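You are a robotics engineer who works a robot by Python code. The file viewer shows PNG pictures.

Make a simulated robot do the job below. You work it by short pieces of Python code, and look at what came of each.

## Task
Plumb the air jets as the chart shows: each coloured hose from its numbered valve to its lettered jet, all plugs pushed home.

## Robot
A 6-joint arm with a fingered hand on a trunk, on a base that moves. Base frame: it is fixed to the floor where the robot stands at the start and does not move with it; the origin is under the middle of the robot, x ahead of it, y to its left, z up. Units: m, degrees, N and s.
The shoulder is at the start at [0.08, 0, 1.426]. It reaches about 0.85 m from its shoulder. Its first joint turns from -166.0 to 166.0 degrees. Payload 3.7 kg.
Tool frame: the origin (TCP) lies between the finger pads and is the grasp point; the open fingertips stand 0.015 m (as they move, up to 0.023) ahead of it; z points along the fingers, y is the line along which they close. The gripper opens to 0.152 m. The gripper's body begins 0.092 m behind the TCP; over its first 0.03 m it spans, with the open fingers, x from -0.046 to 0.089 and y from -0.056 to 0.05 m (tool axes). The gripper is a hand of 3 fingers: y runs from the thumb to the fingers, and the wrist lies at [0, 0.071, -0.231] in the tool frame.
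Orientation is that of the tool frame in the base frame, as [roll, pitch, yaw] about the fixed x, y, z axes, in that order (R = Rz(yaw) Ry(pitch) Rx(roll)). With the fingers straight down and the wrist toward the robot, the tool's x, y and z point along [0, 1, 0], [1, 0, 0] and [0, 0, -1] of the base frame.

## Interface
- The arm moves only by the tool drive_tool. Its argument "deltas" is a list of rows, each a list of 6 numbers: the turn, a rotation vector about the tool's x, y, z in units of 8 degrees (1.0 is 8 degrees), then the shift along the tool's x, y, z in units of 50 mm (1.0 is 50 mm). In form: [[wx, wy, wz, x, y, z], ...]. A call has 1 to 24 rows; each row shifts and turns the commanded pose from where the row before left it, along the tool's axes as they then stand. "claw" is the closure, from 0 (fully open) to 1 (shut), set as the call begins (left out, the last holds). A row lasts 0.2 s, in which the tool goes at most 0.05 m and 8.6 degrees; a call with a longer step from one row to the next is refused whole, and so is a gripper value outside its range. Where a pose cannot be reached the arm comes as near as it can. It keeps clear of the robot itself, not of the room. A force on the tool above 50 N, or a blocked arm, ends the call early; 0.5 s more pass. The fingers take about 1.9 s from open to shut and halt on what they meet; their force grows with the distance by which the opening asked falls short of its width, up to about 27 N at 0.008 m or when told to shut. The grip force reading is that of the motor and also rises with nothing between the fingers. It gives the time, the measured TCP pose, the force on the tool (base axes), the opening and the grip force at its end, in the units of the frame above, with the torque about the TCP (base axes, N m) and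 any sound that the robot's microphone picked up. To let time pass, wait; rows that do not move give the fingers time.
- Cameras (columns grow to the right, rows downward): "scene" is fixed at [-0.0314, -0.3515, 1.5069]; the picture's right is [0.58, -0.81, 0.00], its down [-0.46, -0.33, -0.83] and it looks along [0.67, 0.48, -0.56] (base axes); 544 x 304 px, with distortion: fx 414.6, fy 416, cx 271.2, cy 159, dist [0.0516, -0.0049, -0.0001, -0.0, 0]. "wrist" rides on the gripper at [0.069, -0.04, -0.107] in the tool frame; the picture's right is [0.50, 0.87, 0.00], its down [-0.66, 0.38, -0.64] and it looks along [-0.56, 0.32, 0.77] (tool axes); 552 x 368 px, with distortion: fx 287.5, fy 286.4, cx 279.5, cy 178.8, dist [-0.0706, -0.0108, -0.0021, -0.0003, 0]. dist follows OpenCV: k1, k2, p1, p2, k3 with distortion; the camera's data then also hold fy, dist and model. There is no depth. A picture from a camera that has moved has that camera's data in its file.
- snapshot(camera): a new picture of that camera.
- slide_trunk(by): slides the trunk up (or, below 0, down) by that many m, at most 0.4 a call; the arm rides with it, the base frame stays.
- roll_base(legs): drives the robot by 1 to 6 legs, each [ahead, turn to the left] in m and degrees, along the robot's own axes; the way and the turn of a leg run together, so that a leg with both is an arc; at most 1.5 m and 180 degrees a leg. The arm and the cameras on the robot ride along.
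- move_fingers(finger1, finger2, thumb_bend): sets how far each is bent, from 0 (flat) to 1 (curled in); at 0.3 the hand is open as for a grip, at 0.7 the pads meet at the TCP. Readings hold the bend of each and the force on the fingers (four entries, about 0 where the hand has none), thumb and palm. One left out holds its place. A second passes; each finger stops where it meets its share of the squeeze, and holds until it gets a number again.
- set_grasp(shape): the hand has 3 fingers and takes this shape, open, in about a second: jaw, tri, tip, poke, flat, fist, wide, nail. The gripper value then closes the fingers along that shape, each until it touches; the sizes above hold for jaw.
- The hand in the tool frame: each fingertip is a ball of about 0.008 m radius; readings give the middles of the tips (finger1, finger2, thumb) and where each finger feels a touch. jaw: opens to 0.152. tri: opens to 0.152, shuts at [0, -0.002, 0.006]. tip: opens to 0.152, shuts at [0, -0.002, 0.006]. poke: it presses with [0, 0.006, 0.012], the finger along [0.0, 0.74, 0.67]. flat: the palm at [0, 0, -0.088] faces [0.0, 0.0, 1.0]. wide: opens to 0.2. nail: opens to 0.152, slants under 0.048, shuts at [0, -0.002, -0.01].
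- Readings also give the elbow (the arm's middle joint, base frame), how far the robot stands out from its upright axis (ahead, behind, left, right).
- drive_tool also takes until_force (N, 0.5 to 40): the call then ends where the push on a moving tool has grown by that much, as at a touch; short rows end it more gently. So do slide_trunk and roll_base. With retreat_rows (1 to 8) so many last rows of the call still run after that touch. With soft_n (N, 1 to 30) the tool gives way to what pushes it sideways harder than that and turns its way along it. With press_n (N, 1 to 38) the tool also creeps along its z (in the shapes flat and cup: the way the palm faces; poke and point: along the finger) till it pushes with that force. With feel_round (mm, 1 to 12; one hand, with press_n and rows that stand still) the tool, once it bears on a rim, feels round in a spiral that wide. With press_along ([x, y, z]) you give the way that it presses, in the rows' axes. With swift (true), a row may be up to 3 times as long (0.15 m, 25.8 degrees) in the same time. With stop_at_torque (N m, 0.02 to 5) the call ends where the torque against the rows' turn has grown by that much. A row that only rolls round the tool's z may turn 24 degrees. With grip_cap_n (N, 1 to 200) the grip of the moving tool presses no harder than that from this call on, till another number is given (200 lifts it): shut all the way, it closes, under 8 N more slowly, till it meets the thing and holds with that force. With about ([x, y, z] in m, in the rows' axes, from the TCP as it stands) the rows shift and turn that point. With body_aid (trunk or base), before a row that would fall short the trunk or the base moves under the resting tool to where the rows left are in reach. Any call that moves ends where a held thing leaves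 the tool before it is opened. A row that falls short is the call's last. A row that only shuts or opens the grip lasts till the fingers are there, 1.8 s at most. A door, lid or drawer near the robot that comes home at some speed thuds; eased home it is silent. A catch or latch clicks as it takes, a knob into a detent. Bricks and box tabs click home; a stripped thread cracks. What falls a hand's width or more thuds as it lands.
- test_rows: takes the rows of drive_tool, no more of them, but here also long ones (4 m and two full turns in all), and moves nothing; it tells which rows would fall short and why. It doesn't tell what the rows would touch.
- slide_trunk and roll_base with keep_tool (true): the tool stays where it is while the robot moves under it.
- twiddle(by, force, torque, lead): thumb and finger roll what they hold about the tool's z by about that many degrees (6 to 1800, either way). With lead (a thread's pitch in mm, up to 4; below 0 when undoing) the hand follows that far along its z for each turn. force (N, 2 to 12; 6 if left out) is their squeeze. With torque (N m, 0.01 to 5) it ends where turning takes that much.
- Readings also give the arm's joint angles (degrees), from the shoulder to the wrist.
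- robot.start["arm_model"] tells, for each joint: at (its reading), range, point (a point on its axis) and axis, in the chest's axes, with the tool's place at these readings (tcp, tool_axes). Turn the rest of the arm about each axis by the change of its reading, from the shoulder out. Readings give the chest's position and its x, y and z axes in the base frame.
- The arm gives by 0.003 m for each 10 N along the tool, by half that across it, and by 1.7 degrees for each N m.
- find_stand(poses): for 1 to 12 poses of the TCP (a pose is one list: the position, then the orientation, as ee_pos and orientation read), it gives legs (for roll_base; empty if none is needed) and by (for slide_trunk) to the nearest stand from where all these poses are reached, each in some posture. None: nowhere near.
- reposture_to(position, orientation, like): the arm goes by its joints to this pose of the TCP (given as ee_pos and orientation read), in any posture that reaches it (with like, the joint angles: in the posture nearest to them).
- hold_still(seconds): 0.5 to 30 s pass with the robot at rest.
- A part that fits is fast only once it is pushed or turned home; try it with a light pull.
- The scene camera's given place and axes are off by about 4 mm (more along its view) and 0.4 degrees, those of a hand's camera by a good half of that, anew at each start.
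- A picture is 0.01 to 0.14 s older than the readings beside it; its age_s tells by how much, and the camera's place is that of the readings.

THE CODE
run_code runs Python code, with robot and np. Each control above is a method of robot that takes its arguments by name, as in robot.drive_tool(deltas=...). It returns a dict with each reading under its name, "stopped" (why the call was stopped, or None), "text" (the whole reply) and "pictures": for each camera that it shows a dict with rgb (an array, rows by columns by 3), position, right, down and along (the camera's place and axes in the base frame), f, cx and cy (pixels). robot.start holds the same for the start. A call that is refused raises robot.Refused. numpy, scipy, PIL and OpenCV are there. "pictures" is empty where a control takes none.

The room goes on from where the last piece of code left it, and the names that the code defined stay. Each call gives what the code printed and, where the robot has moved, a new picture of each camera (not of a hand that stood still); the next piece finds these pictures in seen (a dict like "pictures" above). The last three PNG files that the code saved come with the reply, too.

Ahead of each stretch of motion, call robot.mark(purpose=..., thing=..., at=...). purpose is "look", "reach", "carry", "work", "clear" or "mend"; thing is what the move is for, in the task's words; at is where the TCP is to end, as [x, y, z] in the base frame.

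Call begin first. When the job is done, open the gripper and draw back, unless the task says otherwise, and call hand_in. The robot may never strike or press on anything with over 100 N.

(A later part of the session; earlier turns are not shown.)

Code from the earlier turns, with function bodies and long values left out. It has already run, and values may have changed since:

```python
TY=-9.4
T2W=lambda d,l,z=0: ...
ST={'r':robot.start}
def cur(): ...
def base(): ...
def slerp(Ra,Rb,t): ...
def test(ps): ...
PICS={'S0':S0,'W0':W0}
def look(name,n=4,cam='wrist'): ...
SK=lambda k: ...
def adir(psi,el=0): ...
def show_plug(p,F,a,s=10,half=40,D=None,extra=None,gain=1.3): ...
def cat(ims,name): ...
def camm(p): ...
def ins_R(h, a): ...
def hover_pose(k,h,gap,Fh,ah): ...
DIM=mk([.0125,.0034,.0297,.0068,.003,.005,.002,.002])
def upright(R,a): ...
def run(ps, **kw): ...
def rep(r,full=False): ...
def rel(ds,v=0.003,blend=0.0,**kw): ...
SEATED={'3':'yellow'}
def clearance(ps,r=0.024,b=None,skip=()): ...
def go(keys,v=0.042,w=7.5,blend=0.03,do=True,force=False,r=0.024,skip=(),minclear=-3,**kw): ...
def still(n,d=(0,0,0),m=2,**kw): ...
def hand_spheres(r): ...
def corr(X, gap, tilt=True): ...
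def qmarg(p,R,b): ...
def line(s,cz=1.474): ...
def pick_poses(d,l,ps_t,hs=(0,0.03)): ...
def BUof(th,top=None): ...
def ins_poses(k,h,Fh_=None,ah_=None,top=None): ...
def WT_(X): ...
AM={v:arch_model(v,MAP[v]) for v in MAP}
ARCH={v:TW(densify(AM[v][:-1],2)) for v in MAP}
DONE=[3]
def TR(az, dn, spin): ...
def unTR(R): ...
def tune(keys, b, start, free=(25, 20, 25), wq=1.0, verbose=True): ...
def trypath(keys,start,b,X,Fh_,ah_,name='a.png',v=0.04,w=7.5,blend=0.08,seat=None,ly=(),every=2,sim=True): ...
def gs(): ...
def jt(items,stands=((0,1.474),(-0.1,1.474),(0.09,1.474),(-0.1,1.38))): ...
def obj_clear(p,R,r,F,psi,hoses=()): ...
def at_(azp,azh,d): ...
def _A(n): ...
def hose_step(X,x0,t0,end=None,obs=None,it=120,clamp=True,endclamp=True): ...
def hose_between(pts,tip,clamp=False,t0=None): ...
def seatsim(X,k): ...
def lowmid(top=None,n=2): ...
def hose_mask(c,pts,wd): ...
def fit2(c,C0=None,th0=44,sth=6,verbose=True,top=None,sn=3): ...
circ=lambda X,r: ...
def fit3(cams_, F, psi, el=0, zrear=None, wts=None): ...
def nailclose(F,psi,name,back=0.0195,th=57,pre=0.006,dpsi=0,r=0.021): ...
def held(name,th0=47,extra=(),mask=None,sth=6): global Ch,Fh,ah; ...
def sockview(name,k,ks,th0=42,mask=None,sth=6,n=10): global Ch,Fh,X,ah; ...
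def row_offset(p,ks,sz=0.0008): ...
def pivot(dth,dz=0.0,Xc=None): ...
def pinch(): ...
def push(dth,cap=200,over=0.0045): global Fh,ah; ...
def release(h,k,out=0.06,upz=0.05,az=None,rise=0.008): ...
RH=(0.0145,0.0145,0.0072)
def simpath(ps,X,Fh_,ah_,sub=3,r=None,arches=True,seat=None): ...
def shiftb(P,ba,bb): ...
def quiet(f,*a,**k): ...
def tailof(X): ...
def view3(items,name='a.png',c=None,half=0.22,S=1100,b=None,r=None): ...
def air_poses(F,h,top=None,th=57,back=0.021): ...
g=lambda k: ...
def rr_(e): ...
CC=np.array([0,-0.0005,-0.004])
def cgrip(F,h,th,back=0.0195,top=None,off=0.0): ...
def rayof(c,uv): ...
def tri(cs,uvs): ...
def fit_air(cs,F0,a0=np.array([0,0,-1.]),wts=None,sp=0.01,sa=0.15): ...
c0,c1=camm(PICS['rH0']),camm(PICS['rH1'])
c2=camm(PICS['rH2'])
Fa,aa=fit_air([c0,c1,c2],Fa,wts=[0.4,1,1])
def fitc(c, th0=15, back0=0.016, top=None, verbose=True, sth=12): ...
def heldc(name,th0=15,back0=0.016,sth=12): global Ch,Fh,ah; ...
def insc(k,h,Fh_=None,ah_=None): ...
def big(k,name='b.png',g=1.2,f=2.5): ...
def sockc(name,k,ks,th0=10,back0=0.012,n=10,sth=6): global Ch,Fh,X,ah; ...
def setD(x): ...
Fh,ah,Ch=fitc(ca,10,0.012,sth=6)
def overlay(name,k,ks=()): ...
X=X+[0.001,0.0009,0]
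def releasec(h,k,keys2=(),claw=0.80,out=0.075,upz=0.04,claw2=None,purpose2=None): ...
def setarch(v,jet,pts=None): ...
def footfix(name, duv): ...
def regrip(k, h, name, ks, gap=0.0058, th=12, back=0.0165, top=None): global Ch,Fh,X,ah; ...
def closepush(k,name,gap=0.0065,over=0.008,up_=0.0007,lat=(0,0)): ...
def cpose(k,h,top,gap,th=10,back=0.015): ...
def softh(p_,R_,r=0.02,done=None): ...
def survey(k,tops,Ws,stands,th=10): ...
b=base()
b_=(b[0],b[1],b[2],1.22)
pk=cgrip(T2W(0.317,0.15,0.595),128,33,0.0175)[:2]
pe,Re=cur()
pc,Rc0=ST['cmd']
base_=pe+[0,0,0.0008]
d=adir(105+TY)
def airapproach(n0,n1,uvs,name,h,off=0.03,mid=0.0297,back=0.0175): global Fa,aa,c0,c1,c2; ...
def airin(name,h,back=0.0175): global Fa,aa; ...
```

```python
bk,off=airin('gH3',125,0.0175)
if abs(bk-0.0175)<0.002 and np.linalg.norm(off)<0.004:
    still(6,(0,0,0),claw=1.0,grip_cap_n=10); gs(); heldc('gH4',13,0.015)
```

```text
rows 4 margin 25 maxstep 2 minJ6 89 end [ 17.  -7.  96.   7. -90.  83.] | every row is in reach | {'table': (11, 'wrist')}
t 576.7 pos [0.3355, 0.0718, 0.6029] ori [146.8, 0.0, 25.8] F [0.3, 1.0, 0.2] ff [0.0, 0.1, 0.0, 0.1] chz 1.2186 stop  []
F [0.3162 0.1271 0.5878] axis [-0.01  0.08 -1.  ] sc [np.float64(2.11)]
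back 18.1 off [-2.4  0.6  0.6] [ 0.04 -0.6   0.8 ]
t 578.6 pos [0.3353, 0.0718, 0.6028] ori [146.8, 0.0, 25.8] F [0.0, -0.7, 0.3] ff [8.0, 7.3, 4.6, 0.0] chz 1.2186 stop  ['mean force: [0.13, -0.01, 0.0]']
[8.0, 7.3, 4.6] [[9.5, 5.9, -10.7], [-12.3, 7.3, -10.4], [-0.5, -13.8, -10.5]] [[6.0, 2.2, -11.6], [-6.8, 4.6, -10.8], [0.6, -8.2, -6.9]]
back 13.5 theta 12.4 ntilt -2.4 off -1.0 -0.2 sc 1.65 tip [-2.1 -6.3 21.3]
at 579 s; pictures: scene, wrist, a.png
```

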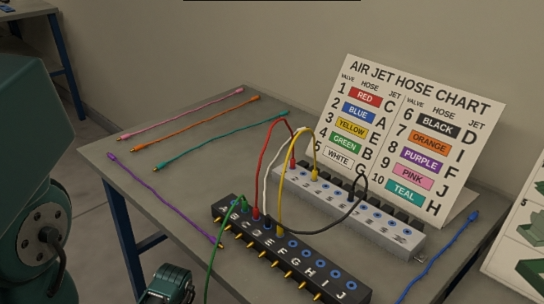

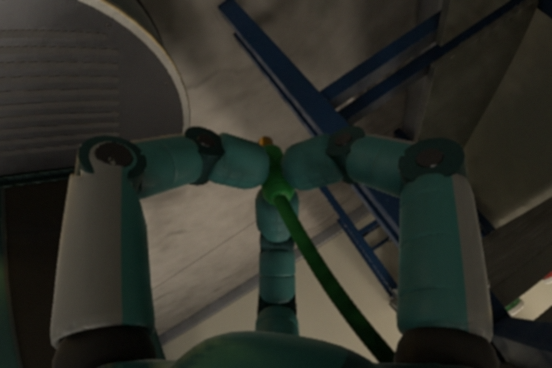

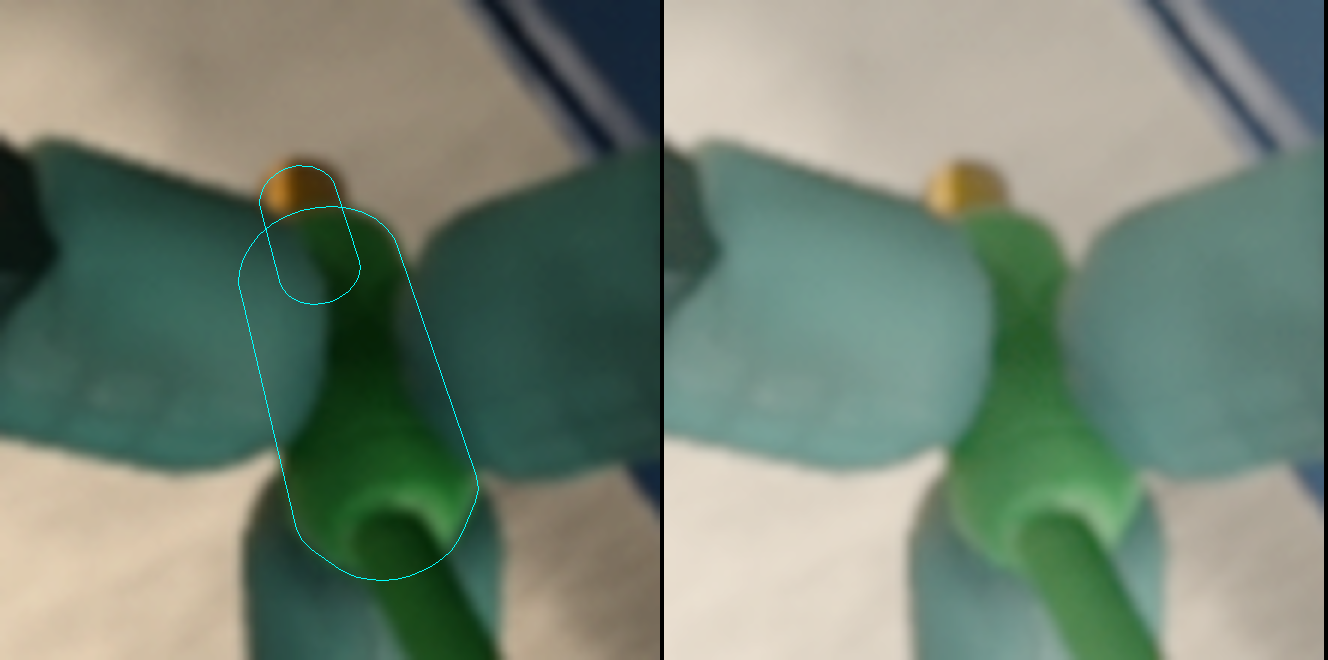

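```python
pe,Re=cur(); b=base(); Rm=TR(-55,62,-180)
def ahead(b,s,cz=None): return (b[0]+s*np.cos(np.radians(b[2])),b[1]+s*np.sin(np.radians(b[2])),b[2],cz or b[3])
bf=ahead(b,0.27,1.472); e2=shiftb((T2W(0.258,0.27,0.70),Rm),b,bf); print(WT_(e2[0]))
Fp,ap=CC+BUof(9,'th')[0]*0.0125,BUof(9,'th')[0]
hp=hover_pose('4',35,0.02,Fp,ap); print(unTR(hp[1]))
for pos in [(0.58,0.33,1.07),(0.63,0.22,1.125),(0.67,0.11,1.11)]:
    print(pos)
    for sp in (-180,-150,-210):
        print('%4d'%sp,' | '.join(' '.join('%3d'%qmarg(T2W(*pos),TR(az,dn,sp),bf)[0] for dn in (50,65,80)) for az in (-60,-90,-120,-150)))
```

```text
[0.4464 0.4634 0.9534]
[-145.   81.  180.]
(0.58, 0.33, 1.07)
-180 -16 -20 -21 | -12 -11  -8 |  -8  -4   1 |  -5  -1   5
-150   1  -3  -5 |   1   2   5 |   0   3   6 |  -4  -2   0
-210 -30 -35 -36 | -25 -25 -23 | -18 -15 -10 | -10  -6   0
(0.63, 0.22, 1.125)
-180 -26 -32 -33 | -21 -22 -20 | -15 -14  -9 | -11  -8  -1
-150  -9 -16 -18 |  -5  -8  -7 |  -4  -3   0 |  -5  -2  -2
-210 -37 -44 -47 | -34 -36 -34 | -27 -25 -21 | -18 -15  -9
(0.67, 0.11, 1.11)
-180 -19 -27 -30 | -14 -17 -17 |  -7  -7  -5 |   0   0   4
-150  -4 -12 -16 |   1  -2  -3 |   5   4   6 |   7   7   8
-210 -26 -34 -39 | -26 -30 -31 | -18 -20 -18 |  -7  -9  -6
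at 579 s; pictures: none, as the robot has not moved
```

```python
bf=ahead(b,0.205,1.472); e2=shiftb((T2W(0.258,0.27,0.70),Rm),b,bf); print(WT_(e2[0]))
hp=hover_pose('4',38,0.02,Fp,ap); o_=T2W(0.004,-0.016,0)
kk=tune([((0.52,0.36,1.03),-85,62,-165),((0.60,0.28,1.115),-110,68,-160),((0.655,0.17,1.12),-130,72,-165),((0.695,0.105,1.08),-140,78,-175)],bf,e2)+[(hp[0]+o_+[0,0,0.07],hp[1]),(hp[0]+o_+[0,0,0.012],hp[1]),hp]
s_=WT_(SK('B')); J_=WT_(e2[0]+Rm@(Fp-ap*0.0297))
Xr=hose_between([J_,J_+[0,0,0.08],(J_+s_)/2+[0,0,0.15],s_+[0,0,0.12],s_+[0,0,0.0297]],s_-[0,0,0.0103],clamp=True,t0=WT_(-Rm@ap))
ps4,Xs4=trypath(kk,e2,bf,Xr,Fp,ap,name='b.png',seat='B',blend=0.05,every=1)
print([softh(p_,R_,RH) for p_,R_ in ps4])
view3([(ps4[i],Xs4[i-1]) for i in (-7,len(ps4)-1)],'a.png')
```

```text
[0.4011 0.4168 0.9534]
(0.52, 0.36, 1.03) [ -91.   74. -148.] 16
(0.6, 0.28, 1.115) [-117.   97. -157.] 14
(0.655, 0.17, 1.12) [-136.   93. -161.] 16
(0.695, 0.105, 1.08) [-140.   78. -175.] 17
rows 24 margin 9 maxstep 12 minJ6 67 end [ 58.  34.  52.  25. -67. 124.]
marg [9, 9, 10, 10, 11, 12, 12, 13, 14, 14, 15, 14, 14, 14, 14, 14, 15, 16, 15, 17, 24, 31, 38, 39, 39]
soft [-100, -100, -100, -100, -100, -100, -100, -100, -100, -100, -100, -81, -65, -56, -49, -51, -54, -57, -46, -35, -16, 2, 0, 3, 11]
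{'plugs': (24, 'th')}
['', '', '', '', '', '', '', '', '', '', '', '', '', '', '', '', '', '', '', '', '', '3:f22', '3:f20', '3:palm3', '3:palm11']
at 579 s; pictures: b.png, a.png
```

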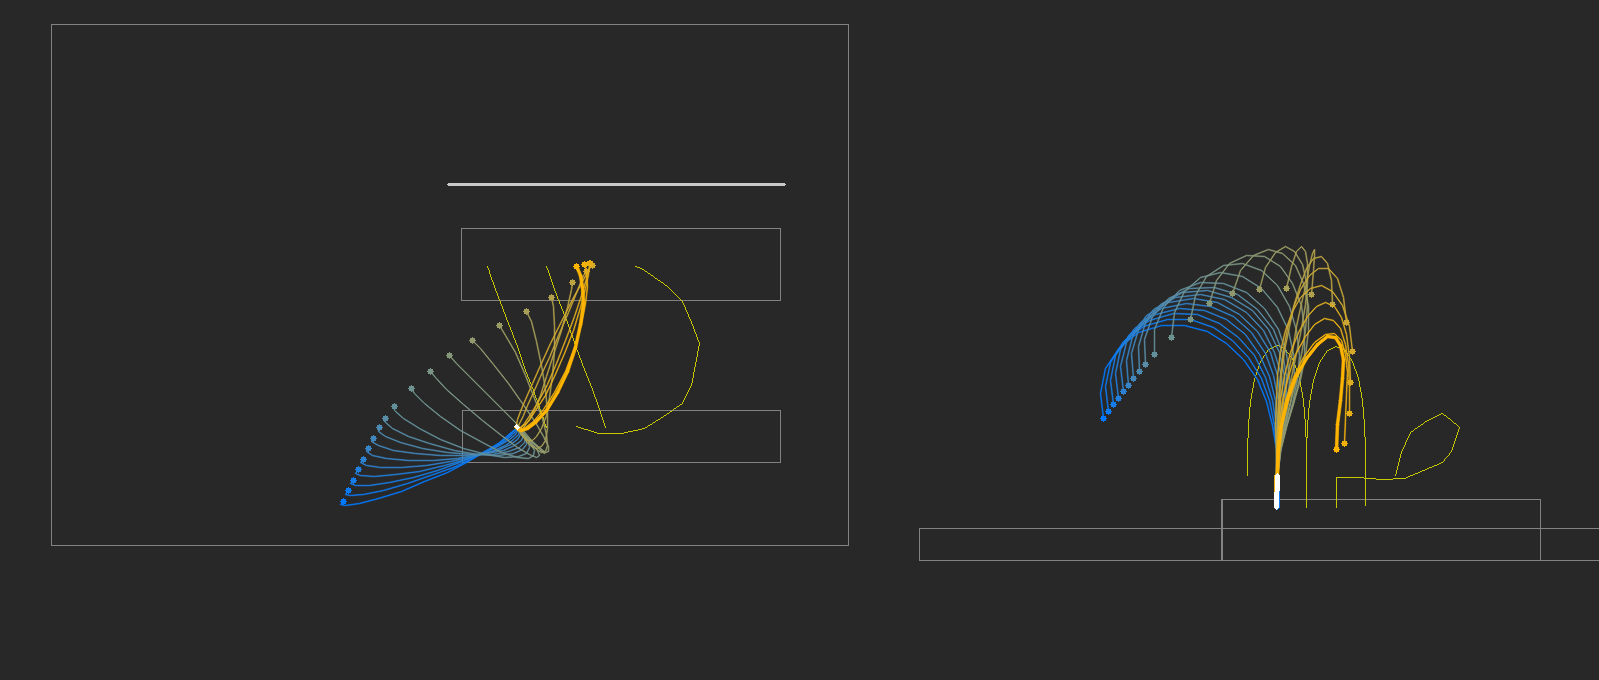

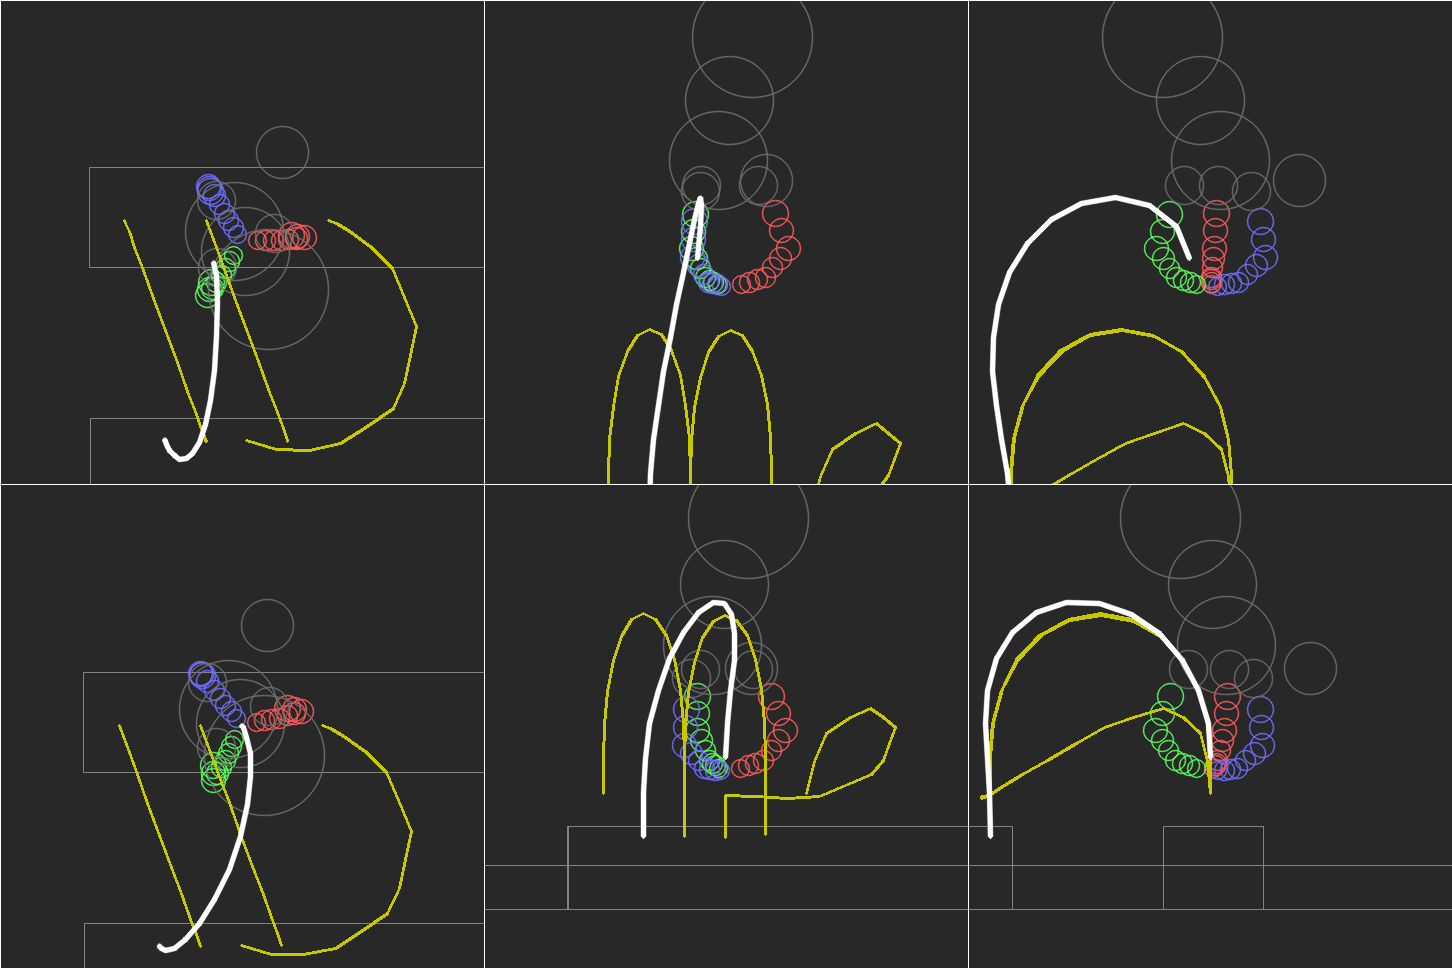

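```python
robot.mark(purpose='carry',thing='green hose, second plug to valve 4',at=[float(x) for x in hp[0]])
go([(T2W(0.288,0.18,0.628),slerp(Re,Rm,0.4)),(T2W(0.258,0.27,0.70),Rm)],v=0.035,r=RH,blend=0.04,claw=1.0,grip_cap_n=18); gs()
rep(robot.slide_trunk(by=0.256)); rep(robot.roll_base(legs=[[0.205,0]])); ST['cmd']=cur(); gs()
heldc('gH5',10,0.013); look('gH5s',3,'scene'); big('gH5s')
hp=hover_pose('4',38,0.02,Fh,ah); o_=T2W(0.004,-0.020,0)
kk=tune([((0.52,0.36,1.03),-88,70,-155),((0.60,0.28,1.105),-113,85,-158),((0.655,0.17,1.11),-133,85,-162),((0.695,0.103,1.08),-140,78,-175)],base(),cur())+[(hp[0]+o_+[0,0,0.07],hp[1]),(hp[0]+o_+[0,0,0.012],hp[1]),hp]
ps4,_=trypath(kk,ST['cmd'],base(),None,Fh,ah,blend=0.05,sim=False,v=0.035); print([softh(p_,R_,RH) for p_,R_ in ps4][-9:]); print(test(ps4).split('\n')[0])
```

```text
rows 7 margin 9 maxstep 6 minJ6 90 end [  -9.    2.  109.   12. -106.  114.] | every row is in reach | {'table': (18, 'wrist')}
t 580.4 pos [0.2959, 0.2253, 0.6973] ori [151.7, -0.2, 25.7] F [0.0, -0.6, -0.7] ff [13.2, 13.5, 10.9, 0.1] chz 1.2186 stop  []
[13.2, 13.5, 10.9] [[9.5, 5.9, -10.7], [-12.3, 7.3, -10.4], [-0.5, -13.8, -10.5]] [[5.1, 2.6, -10.9], [-7.0, 2.8, -9.4], [-0.2, -6.6, -7.9]]
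t 584.1 pos [0.2966, 0.2245, 0.9543] ori [151.6, -0.1, 25.8] F [0.1, 0.7, -0.9] ff [13.8, 13.5, 11.0, 0.1] chz 1.4721 stop  []
t 586.3 pos [0.4591, 0.3433, 0.9543] ori [151.7, -0.1, 25.6] F [0.0, 0.0, -0.1] ff [14.1, 13.5, 11.3, 0.0] chz 1.4728 stop  []
[14.1, 13.5, 11.3] [[9.5, 5.9, -10.7], [-12.3, 7.3, -10.4], [0.0, -12.9, -12.1]] [[4.9, 2.0, -11.0], [-7.7, 3.5, -10.4], [-0.3, -6.6, -9.3]]
back 13.0 theta 10.2 ntilt -1.4 off -0.7 -0.3 sc 1.53 tip [-1.3 -5.4 21.1]
(0.52, 0.36, 1.03) [ -90.   74. -149.] 16
(0.6, 0.28, 1.105) [-116.   96. -157.] 16
(0.655, 0.17, 1.11) [-135.   89. -160.] 16
(0.695, 0.103, 1.08) [-140.   78. -175.] 18
rows 25 margin 10 maxstep 12 minJ6 64 end [ 56.  34.  53.  20. -64. 134.]
marg [9, 9, 10, 10, 11, 12, 12, 13, 14, 15, 15, 15, 15, 15, 15, 15, 15, 16, 16, 17, 22, 29, 35, 37, 39, 38]
soft [-100, -100, -100, -100, -100, -100, -100, -100, -100, -100, -100, -78, -61, -50, -40, -41, -43, -47, -46, -37, -26, -5, 2, 0, 6, 13]
{'plugs': (26, 'th')}
['', '', '', '', '', '3:f21', '3:f20', '3:palm6', '3:palm13']
every row is in reach
at 586 s; pictures: scene, wrist, a.png, b.png
```

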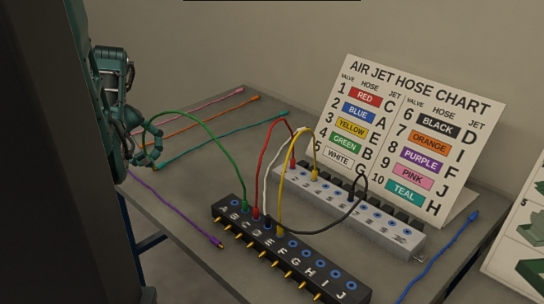

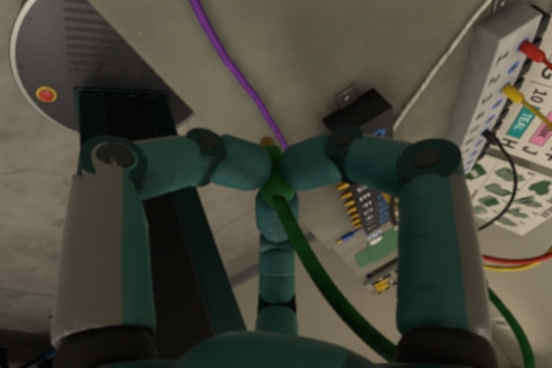

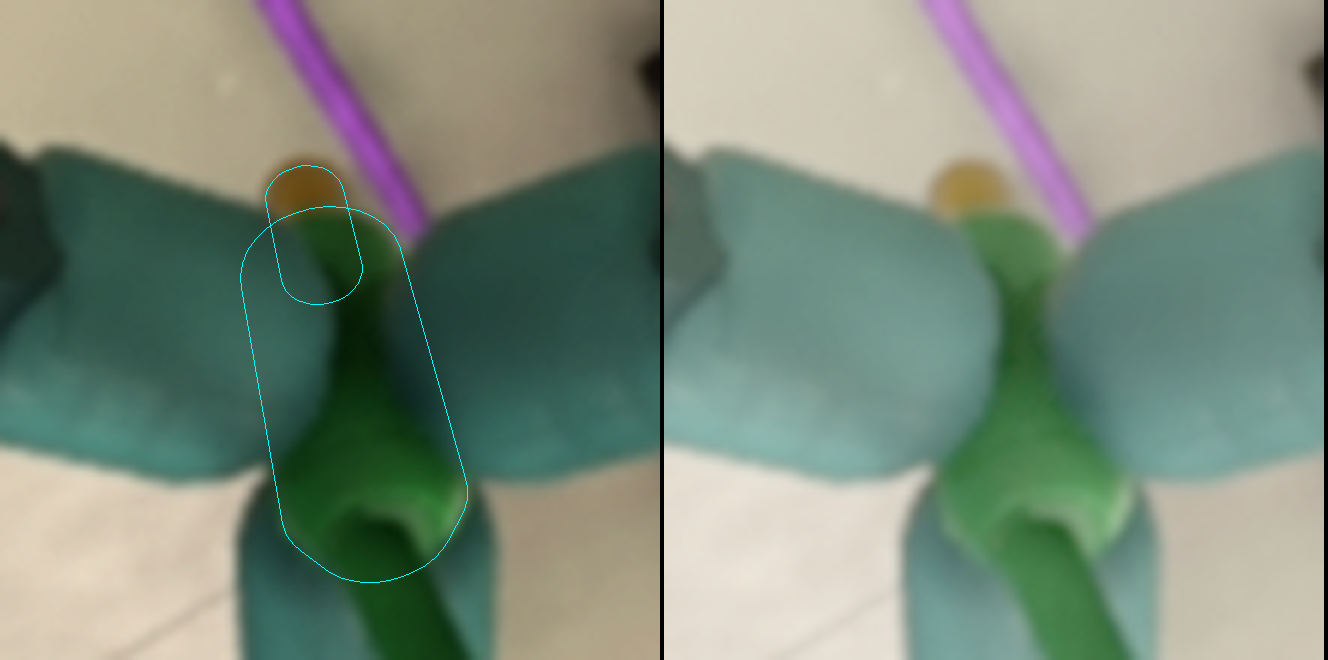

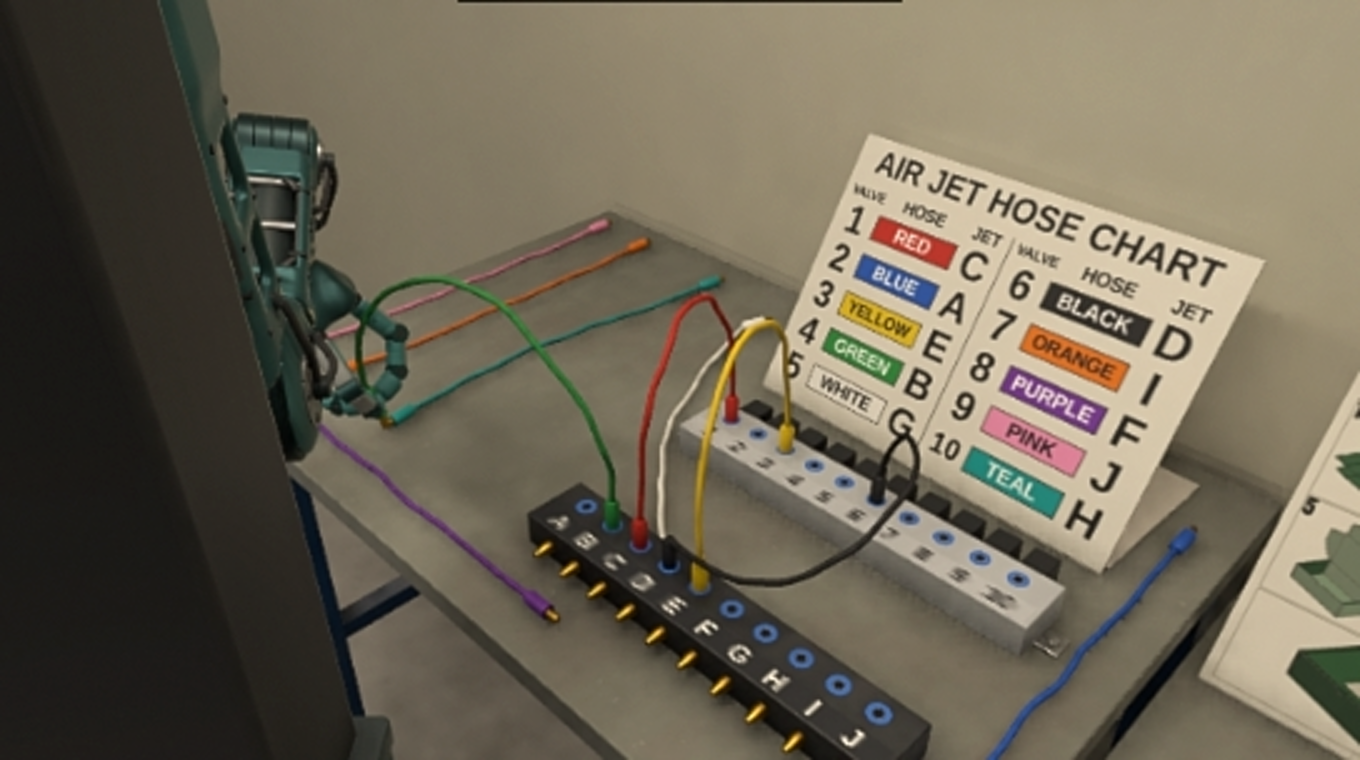

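```python
def hoverc(k,W_,gap,top=None):
    R_=upright(ins_R(W_+180+TY,BUof(10,top or ST['top'])[0]),ah); return SK(k)+[0,0,DIM['lb']+gap]-R_@Fh,R_
hp=hoverc('4',218,0.02); print(unTR(hp[1]))
kk=kk[:4]+[(hp[0]+o_+[0,0,0.07],hp[1]),(hp[0]+o_+[0,0,0.012],hp[1]),hp]
ps4,_=trypath(kk,ST['cmd'],base(),None,Fh,ah,blend=0.05,sim=False,v=0.033); print([softh(p_,R_,RH) for p_,R_ in ps4][-9:]); t_=test(ps4).split('\n')[0]; print(t_)
if t_.startswith('every'):
    run(ps4); gs(); sockc('g4a','4',['4','5'],10,0.013); look('g4as',3,'scene'); big('g4as')
```

```text
[-134.2   79.7 -172.1]
rows 26 margin 10 maxstep 12 minJ6 66 end [ 56.  34.  52.  23. -66. 125.]
marg [9, 9, 10, 10, 11, 12, 12, 13, 14, 15, 15, 15, 15, 15, 16, 15, 15, 15, 16, 16, 17, 23, 29, 35, 41, 39, 39]
soft [-100, -100, -100, -100, -100, -100, -100, -100, -100, -100, -100, -80, -63, -53, -41, -41, -43, -45, -51, -43, -34, -21, -2, -1, -5, 7, 12]
{'plugs': (24, 'th')}
['', '', '', '', '3:f2-1', '3:f2-1', '3:f2-4', '3:palm6', '3:palm12']
every row is in reach
t 589.7 pos [0.6221, 0.1983, 1.0884] ori [-177.9, -0.2, -54.6] F [0.3, 0.4, -0.9] ff [15.0, 15.8, 12.4, 0.0] chz 1.4723 stop  []
t 592.6 pos [0.7071, 0.0132, 0.9174] ori [169.9, -1.4, -61.3] F [-0.8, -0.9, 1.2] ff [14.8, 15.5, 13.2, 0.1] chz 1.4723 stop  []
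[14.8, 15.5, 13.2] [[9.5, 5.9, -10.7], [-11.2, 6.0, -11.1], [0.0, -12.9, -12.1]] [[5.9, 3.1, -10.0], [-6.5, 3.1, -9.4], [-0.2, -8.2, -8.5]]
back 13.1 theta 9.5 ntilt 0.0 off -0.6 -0.7 sc 1.46 tip [-0.6 -5.4 21.3]
row [-0.2  1.6 -0.1] 0.97
tip rel [-0.1 -1.7 20.2]
tilt 1.5 [ 0.01 -0.03 -1.  ]
at 593 s; pictures: scene, wrist, a.png, b.png
```

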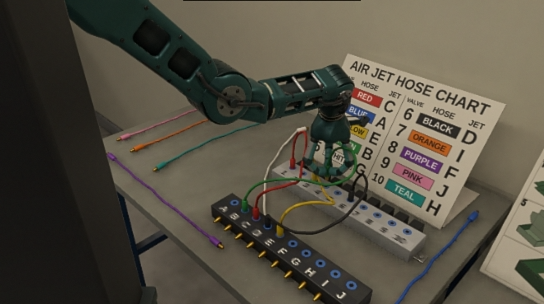

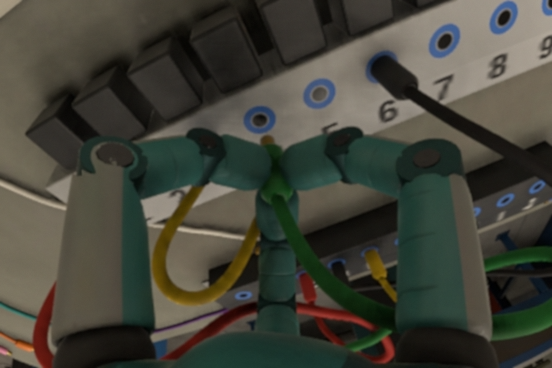

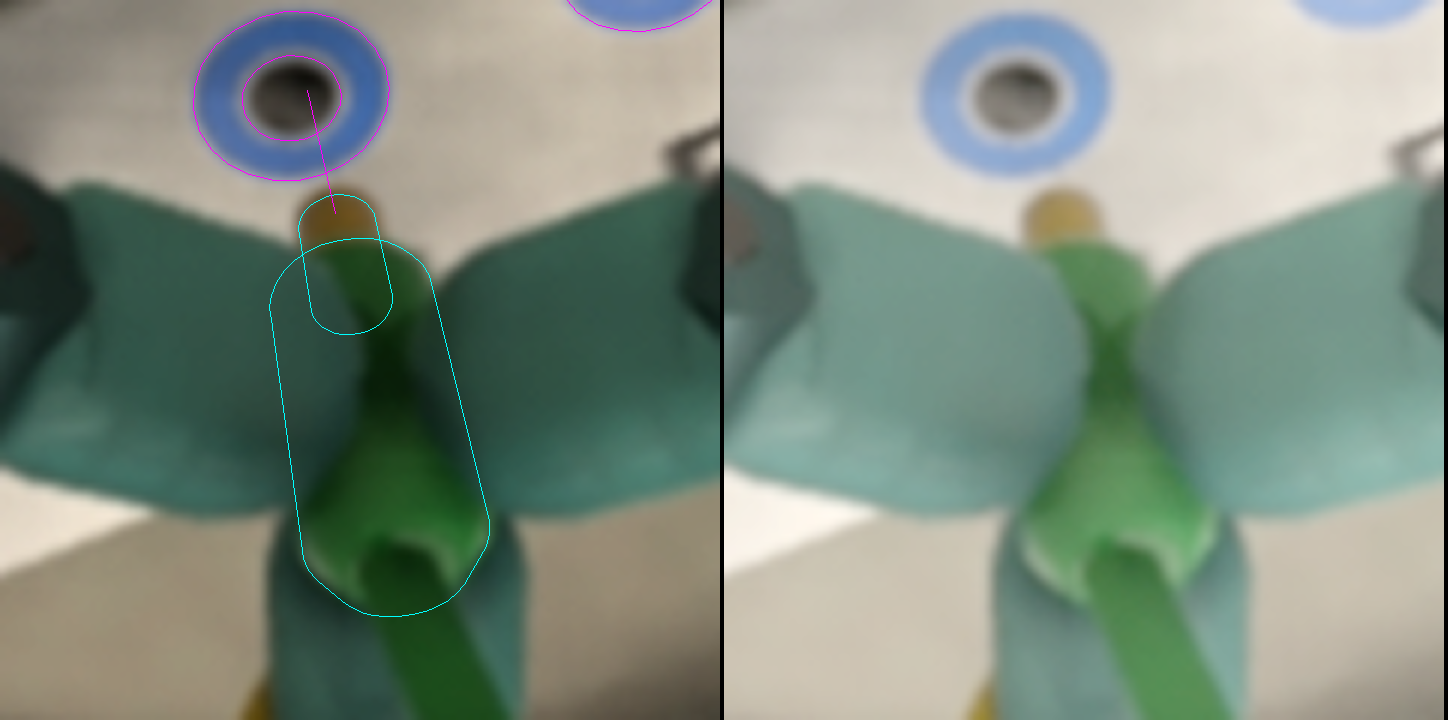

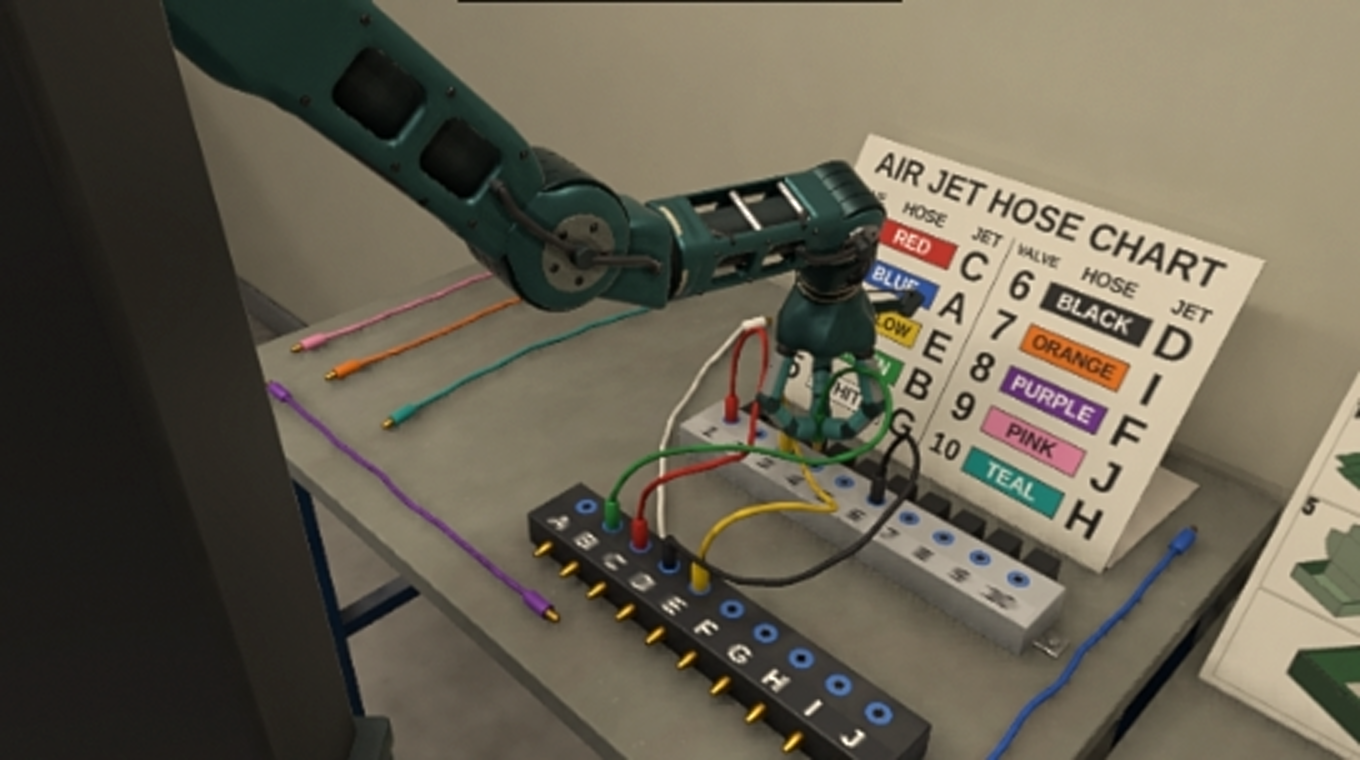

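```python
robot.mark(purpose='work',thing='green hose, plug into valve 4',at=[float(x) for x in SK('4')+[0,0,0.008]])
go([corr(X,0.003)],v=0.008,w=4,r=RH); gs(); look('g4b',8); overlay('g4b','4',['5'])
```

```text
rows 4 margin 41 maxstep 3 minJ6 61 end [ 57.  37.  43.  26. -61. 122.] | every row is in reach | {'valves': (25, 'th'), 'plugs': (15, 'th')}
t 593.7 pos [0.7076, 0.0145, 0.9001] ori [170.3, 0.1, -61.1] F [0.2, -1.0, 0.6] ff [14.8, 15.5, 13.2, 0.0] chz 1.4723 stop  []
[14.8, 15.5, 13.2] [[9.5, 5.9, -10.7], [-11.2, 6.0, -11.1], [0.0, -12.9, -12.1]] [[5.1, 3.0, -9.6], [-5.8, 2.5, -8.6], [-0.1, -7.8, -8.6]]
tip rel [0.2 0.2 2.9] tilt 0.2
at 594 s; pictures: scene, wrist, a.png
```

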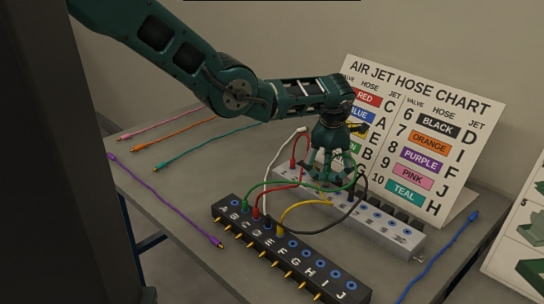

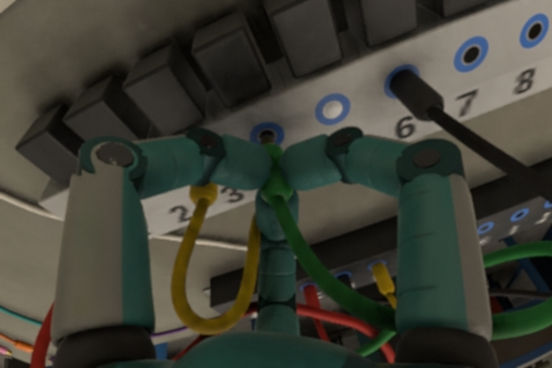

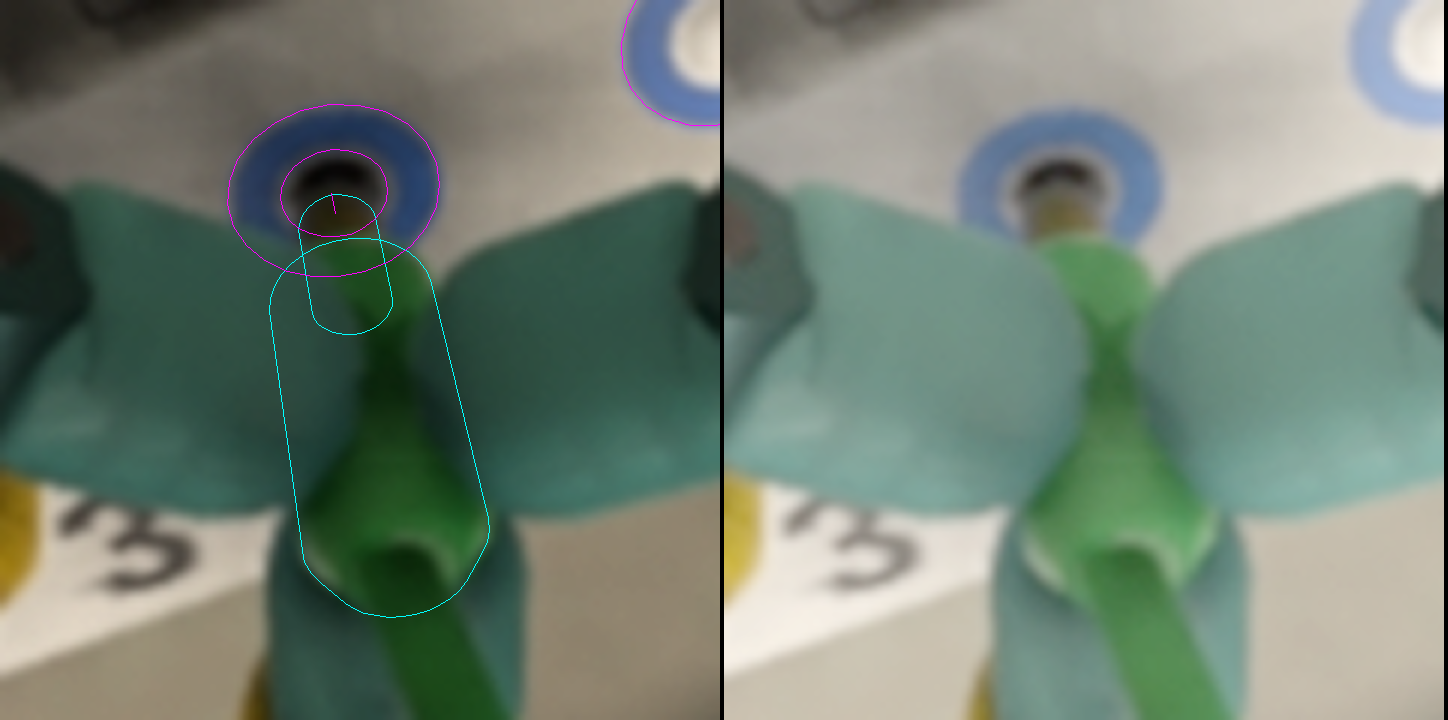

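```python
def inpush(k,name,gap=0.003):
    r=rel([(0,0,-gap-0.0075)],v=0.002,until_force=5); pe,Re=cur(); dz=(pe+Re@(Fh+ah*DIM['lb'])-X)[2]; print('tip depth %.1f'%(dz*1e3))
    sn=False
    if dz<-0.0042:
        r=rel([(0,0,-(0.0125+dz)-0.0072)],v=0.002,until_force=24,claw=1.0,grip_cap_n=200); sn='snap' in r['text']
    gs(); print(sn); look(name,8); overlay(name,k); return sn
sn=inpush('4','g4c')
```

```text
t 595.7 pos [0.7082, 0.0133, 0.8924] ori [170.3, 0.1, -61.2] F [1.8, -0.7, -1.1] ff [14.4, 15.0, 13.3, 0.0] chz 1.4723 stop stopped in row 6: the force on the tool changed by as much a []
tip depth -4.8
t 597.6 pos [0.7091, 0.0144, 0.8851] ori [170.6, 0.0, -61.2] F [-4.2, -0.2, 13.2] ff [24.4, 27.7, 23.8, 0.0] chz 1.473 stop  ['heard: snap']
[24.4, 27.7, 23.8] [[9.5, 5.9, -10.7], [-11.4, 7.2, -11.2], [-0.2, -12.4, -12.2]] [[4.4, 3.4, -8.0], [-7.0, 2.7, -5.8], [0.1, -7.6, -7.9]]
True
tip rel [  1.9   0.1 -12.1] tilt 0.1
at 598 s; pictures: scene, wrist, a.png
```

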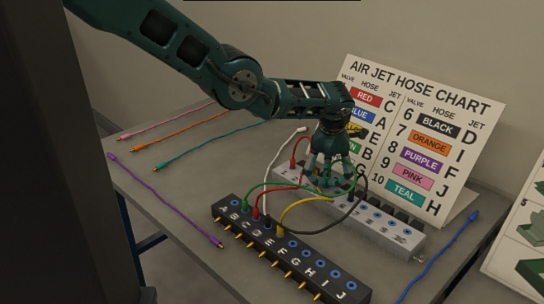

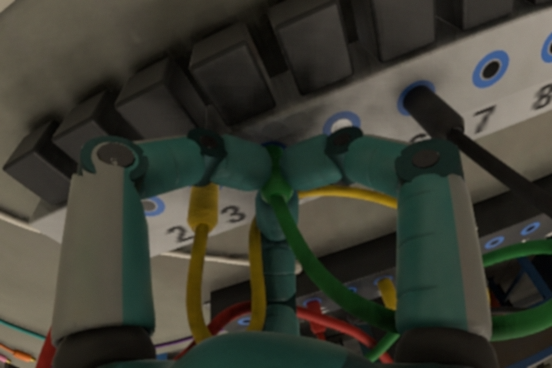

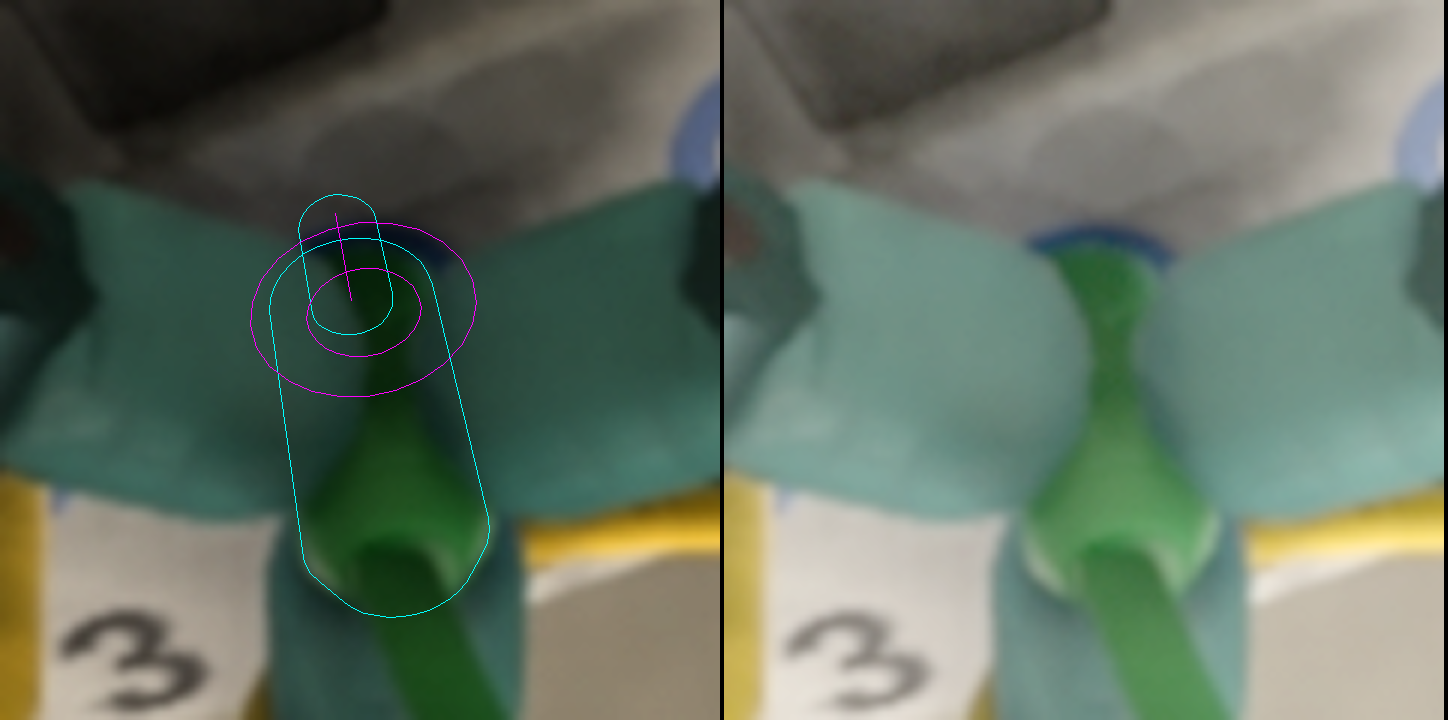

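```python
SEATED['4']='green'; setarch(4,'B')
print(np.round(AM[6],3).tolist())
for nm_,(d_,l_,a_) in dict(white=(0.919,0.377,4),teal=(0.955,0.504,-5),orange=(0.96,0.659,0),pink=(0.964,0.748,0)).items():
    for top in ('f1','th','f2'):
        ST['top']=top; P=pick_poses(d_,l_,a_)
        jt([('%s %s'%(nm_,top),P)],((0.04,1.38),(0.09,1.38),(0.09,1.32),(0.15,1.38))); print('      ',clearance(P,0.021,line(0.09,1.38)))
ST['top']='f1'
jt([('G f1 %d'%h_,ins_poses('G',h_)) for h_ in (210,225,240,255,270)],((-0.28,1.474),(-0.28,1.38),(-0.2,1.474),(-0.2,1.38)))
ST['top']='th'
```

```text
[[0.697, 0.056, 0.905], [0.694, 0.049, 0.934], [0.687, 0.037, 0.959], [0.672, 0.016, 0.974], [0.653, -0.003, 0.983], [0.627, -0.014, 0.974], [0.6, -0.025, 0.965], [0.574, -0.019, 0.95], [0.549, -0.014, 0.936], [0.526, -0.003, 0.922], [0.51, 0.02, 0.912], [0.494, 0.044, 0.902], [0.488, 0.073, 0.901], [0.488, 0.102, 0.903], [0.497, 0.13, 0.904], [0.497, 0.13, 0.865]]
white f1      -99                                  |  26   48   38   50   35  -83   41    |  21   48   38   64   35  -94   49    |  22   53   29   66   35  -93   41    
       {'table': (0, 'f2'), 'chart': (19, 'f2')}
white th       20   36   28   56  -26  -12 -152    |  -3   40   19   70   -5  -16 -175    |  -5   40   19   83   -3  -30 -177    |   5   46   11   82   13  -21  167    
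       {'table': (0, 'f1'), 'chart': (-13, 'cam')}
white f2      -99                                  |  24   34   39   48  -35  -84  -39    |  20   34   38   63  -35  -95  -47    |  26   38   28   69  -34  -89  -48    
       {'table': (0, 'f1'), 'chart': (19, 'th')}
teal f1       -99                                  | -99                                  |  19   32   49   42   30  -72   64    |  32   36   36   54   31  -73   60    
       {'table': (0, 'f2'), 'wall': (16, 'f1')}
teal th       -99                                  | -99   22   39   35  -83  -28  -88    |  37   22   34   58  -55  -34 -121    |  41   25   24   63  -60  -29 -115    
       {'table': (0, 'f1'), 'wall': (16, 'th')}
teal f2       -99                                  | -99                                  | -99                                  | -99                                  
       {'table': (0, 'f1'), 'wall': (16, 'f2')}
orange f1     -99                                  | -99                                  | -99                                  | -99                                  
       {'table': (0, 'f2'), 'wall': (11, 'f1')}
orange th     -99                                  | -99                                  | -99                                  | -99                                  
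       {'table': (0, 'f1'), 'wall': (11, 'th')}
orange f2     -99                                  | -99                                  | -99                                  | -99                                  
       {'table': (0, 'f1'), 'wall': (11, 'f2')}
pink f1       -99                                  | -99                                  | -99                                  | -99                                  
       {'table': (0, 'f2'), 'wall': (7, 'f1')}
pink th       -99                                  | -99                                  | -99                                  | -99                                  
       {'table': (0, 'f1'), 'wall': (7, 'th')}
pink f2       -99                                  | -99                                  | -99                                  | -99                                  
       {'table': (0, 'th'), 'wall': (7, 'f2')}
G f1 210        2   65   -5   82   69  -14  148    |   4   65   -7  105   27  -28 -168    |  -4   83   -8   85   78  -31  135    |  -3   83  -11  109   51  -40  167    
G f1 225        7   73    2   75   79  -35  132    |  -8   73   -1   99   55  -44  163    |  18   89   -1   77   78  -50  128    |   6   89   -4  101   64  -57  153    
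G f1 240       21   77   10   63   80  -53  124    |  12   77    7   90   66  -60  149    |  18   91    9   66   78  -66  121    |  18   91    5   91   70  -72  144    
G f1 255       23   78   22   45   80  -67  113    |  22   78   16   77   71  -73  139    |  18   90   20   49   76  -78  112    |  18   90   14   79   72  -85  136    
G f1 270      -99                                  |  26   77   26   60   73  -85  129    | -99                                  |  18   88   24   64   72  -95  127
at 598 s; pictures: none, as the robot has not moved
```

```python
def releaseup(k,h=0.11,claw=0.83,side=(0,0,0)):
    pe,Re=cur(); pc,Rc0=ST['cmd']; base_=pe+[0,0,0.0008]; top_=base_+[0,0,h]+T2W(*side)
    robot.mark(purpose='clear',thing='%s hose, plug in %s'%(SEATED[k],k),at=[float(x) for x in top_])
    run([(pc,Rc0),(base_,Rc0)]+[(base_+[0,0,0.008*u],Rc0) for u in (0.1,0.5,1)],claw=claw,grip_cap_n=200); gs()
    return go([(base_+[0,0,0.035],Rc0),(top_,Rc0)],v=0.02,r=0.022,skip=(k,),blend=0.015,minclear=-6,until_force=4.5)
releaseup('4',0.12,side=(0.025,-0.005,0)); look('g4d',3); look('g4ds',3,'scene'); big('g4ds'); big('g4d','a.png',1.3,2)
```

```text
t 598.9 pos [0.7089, 0.0145, 0.8946] ori [170.2, 0.0, -61.0] F [-0.3, -0.4, 0.8] ff [0.0, 0.0, 0.0, 0.0] chz 1.4721 stop  []
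[0.0, 0.0, 0.0] [[19.8, 11.8, -9.6], [-20.7, 11.9, -10.0], [-0.5, -21.4, -10.1]] []
rows 7 margin 35 maxstep 6 minJ6 60 end [ 57.  40.  61.  23. -80. 131.] | every row is in reach | {'valves': (27, 'th'), 'plugs': (15, 'th')}
t 604.0 pos [0.7331, 0.006, 1.0063] ori [170.3, -0.2, -61.2] F [-0.8, 0.1, 0.5] ff [0.1, 0.0, 0.0, 0.0] chz 1.4721 stop  []
at 604 s; pictures: scene, wrist, b.png, a.png
```

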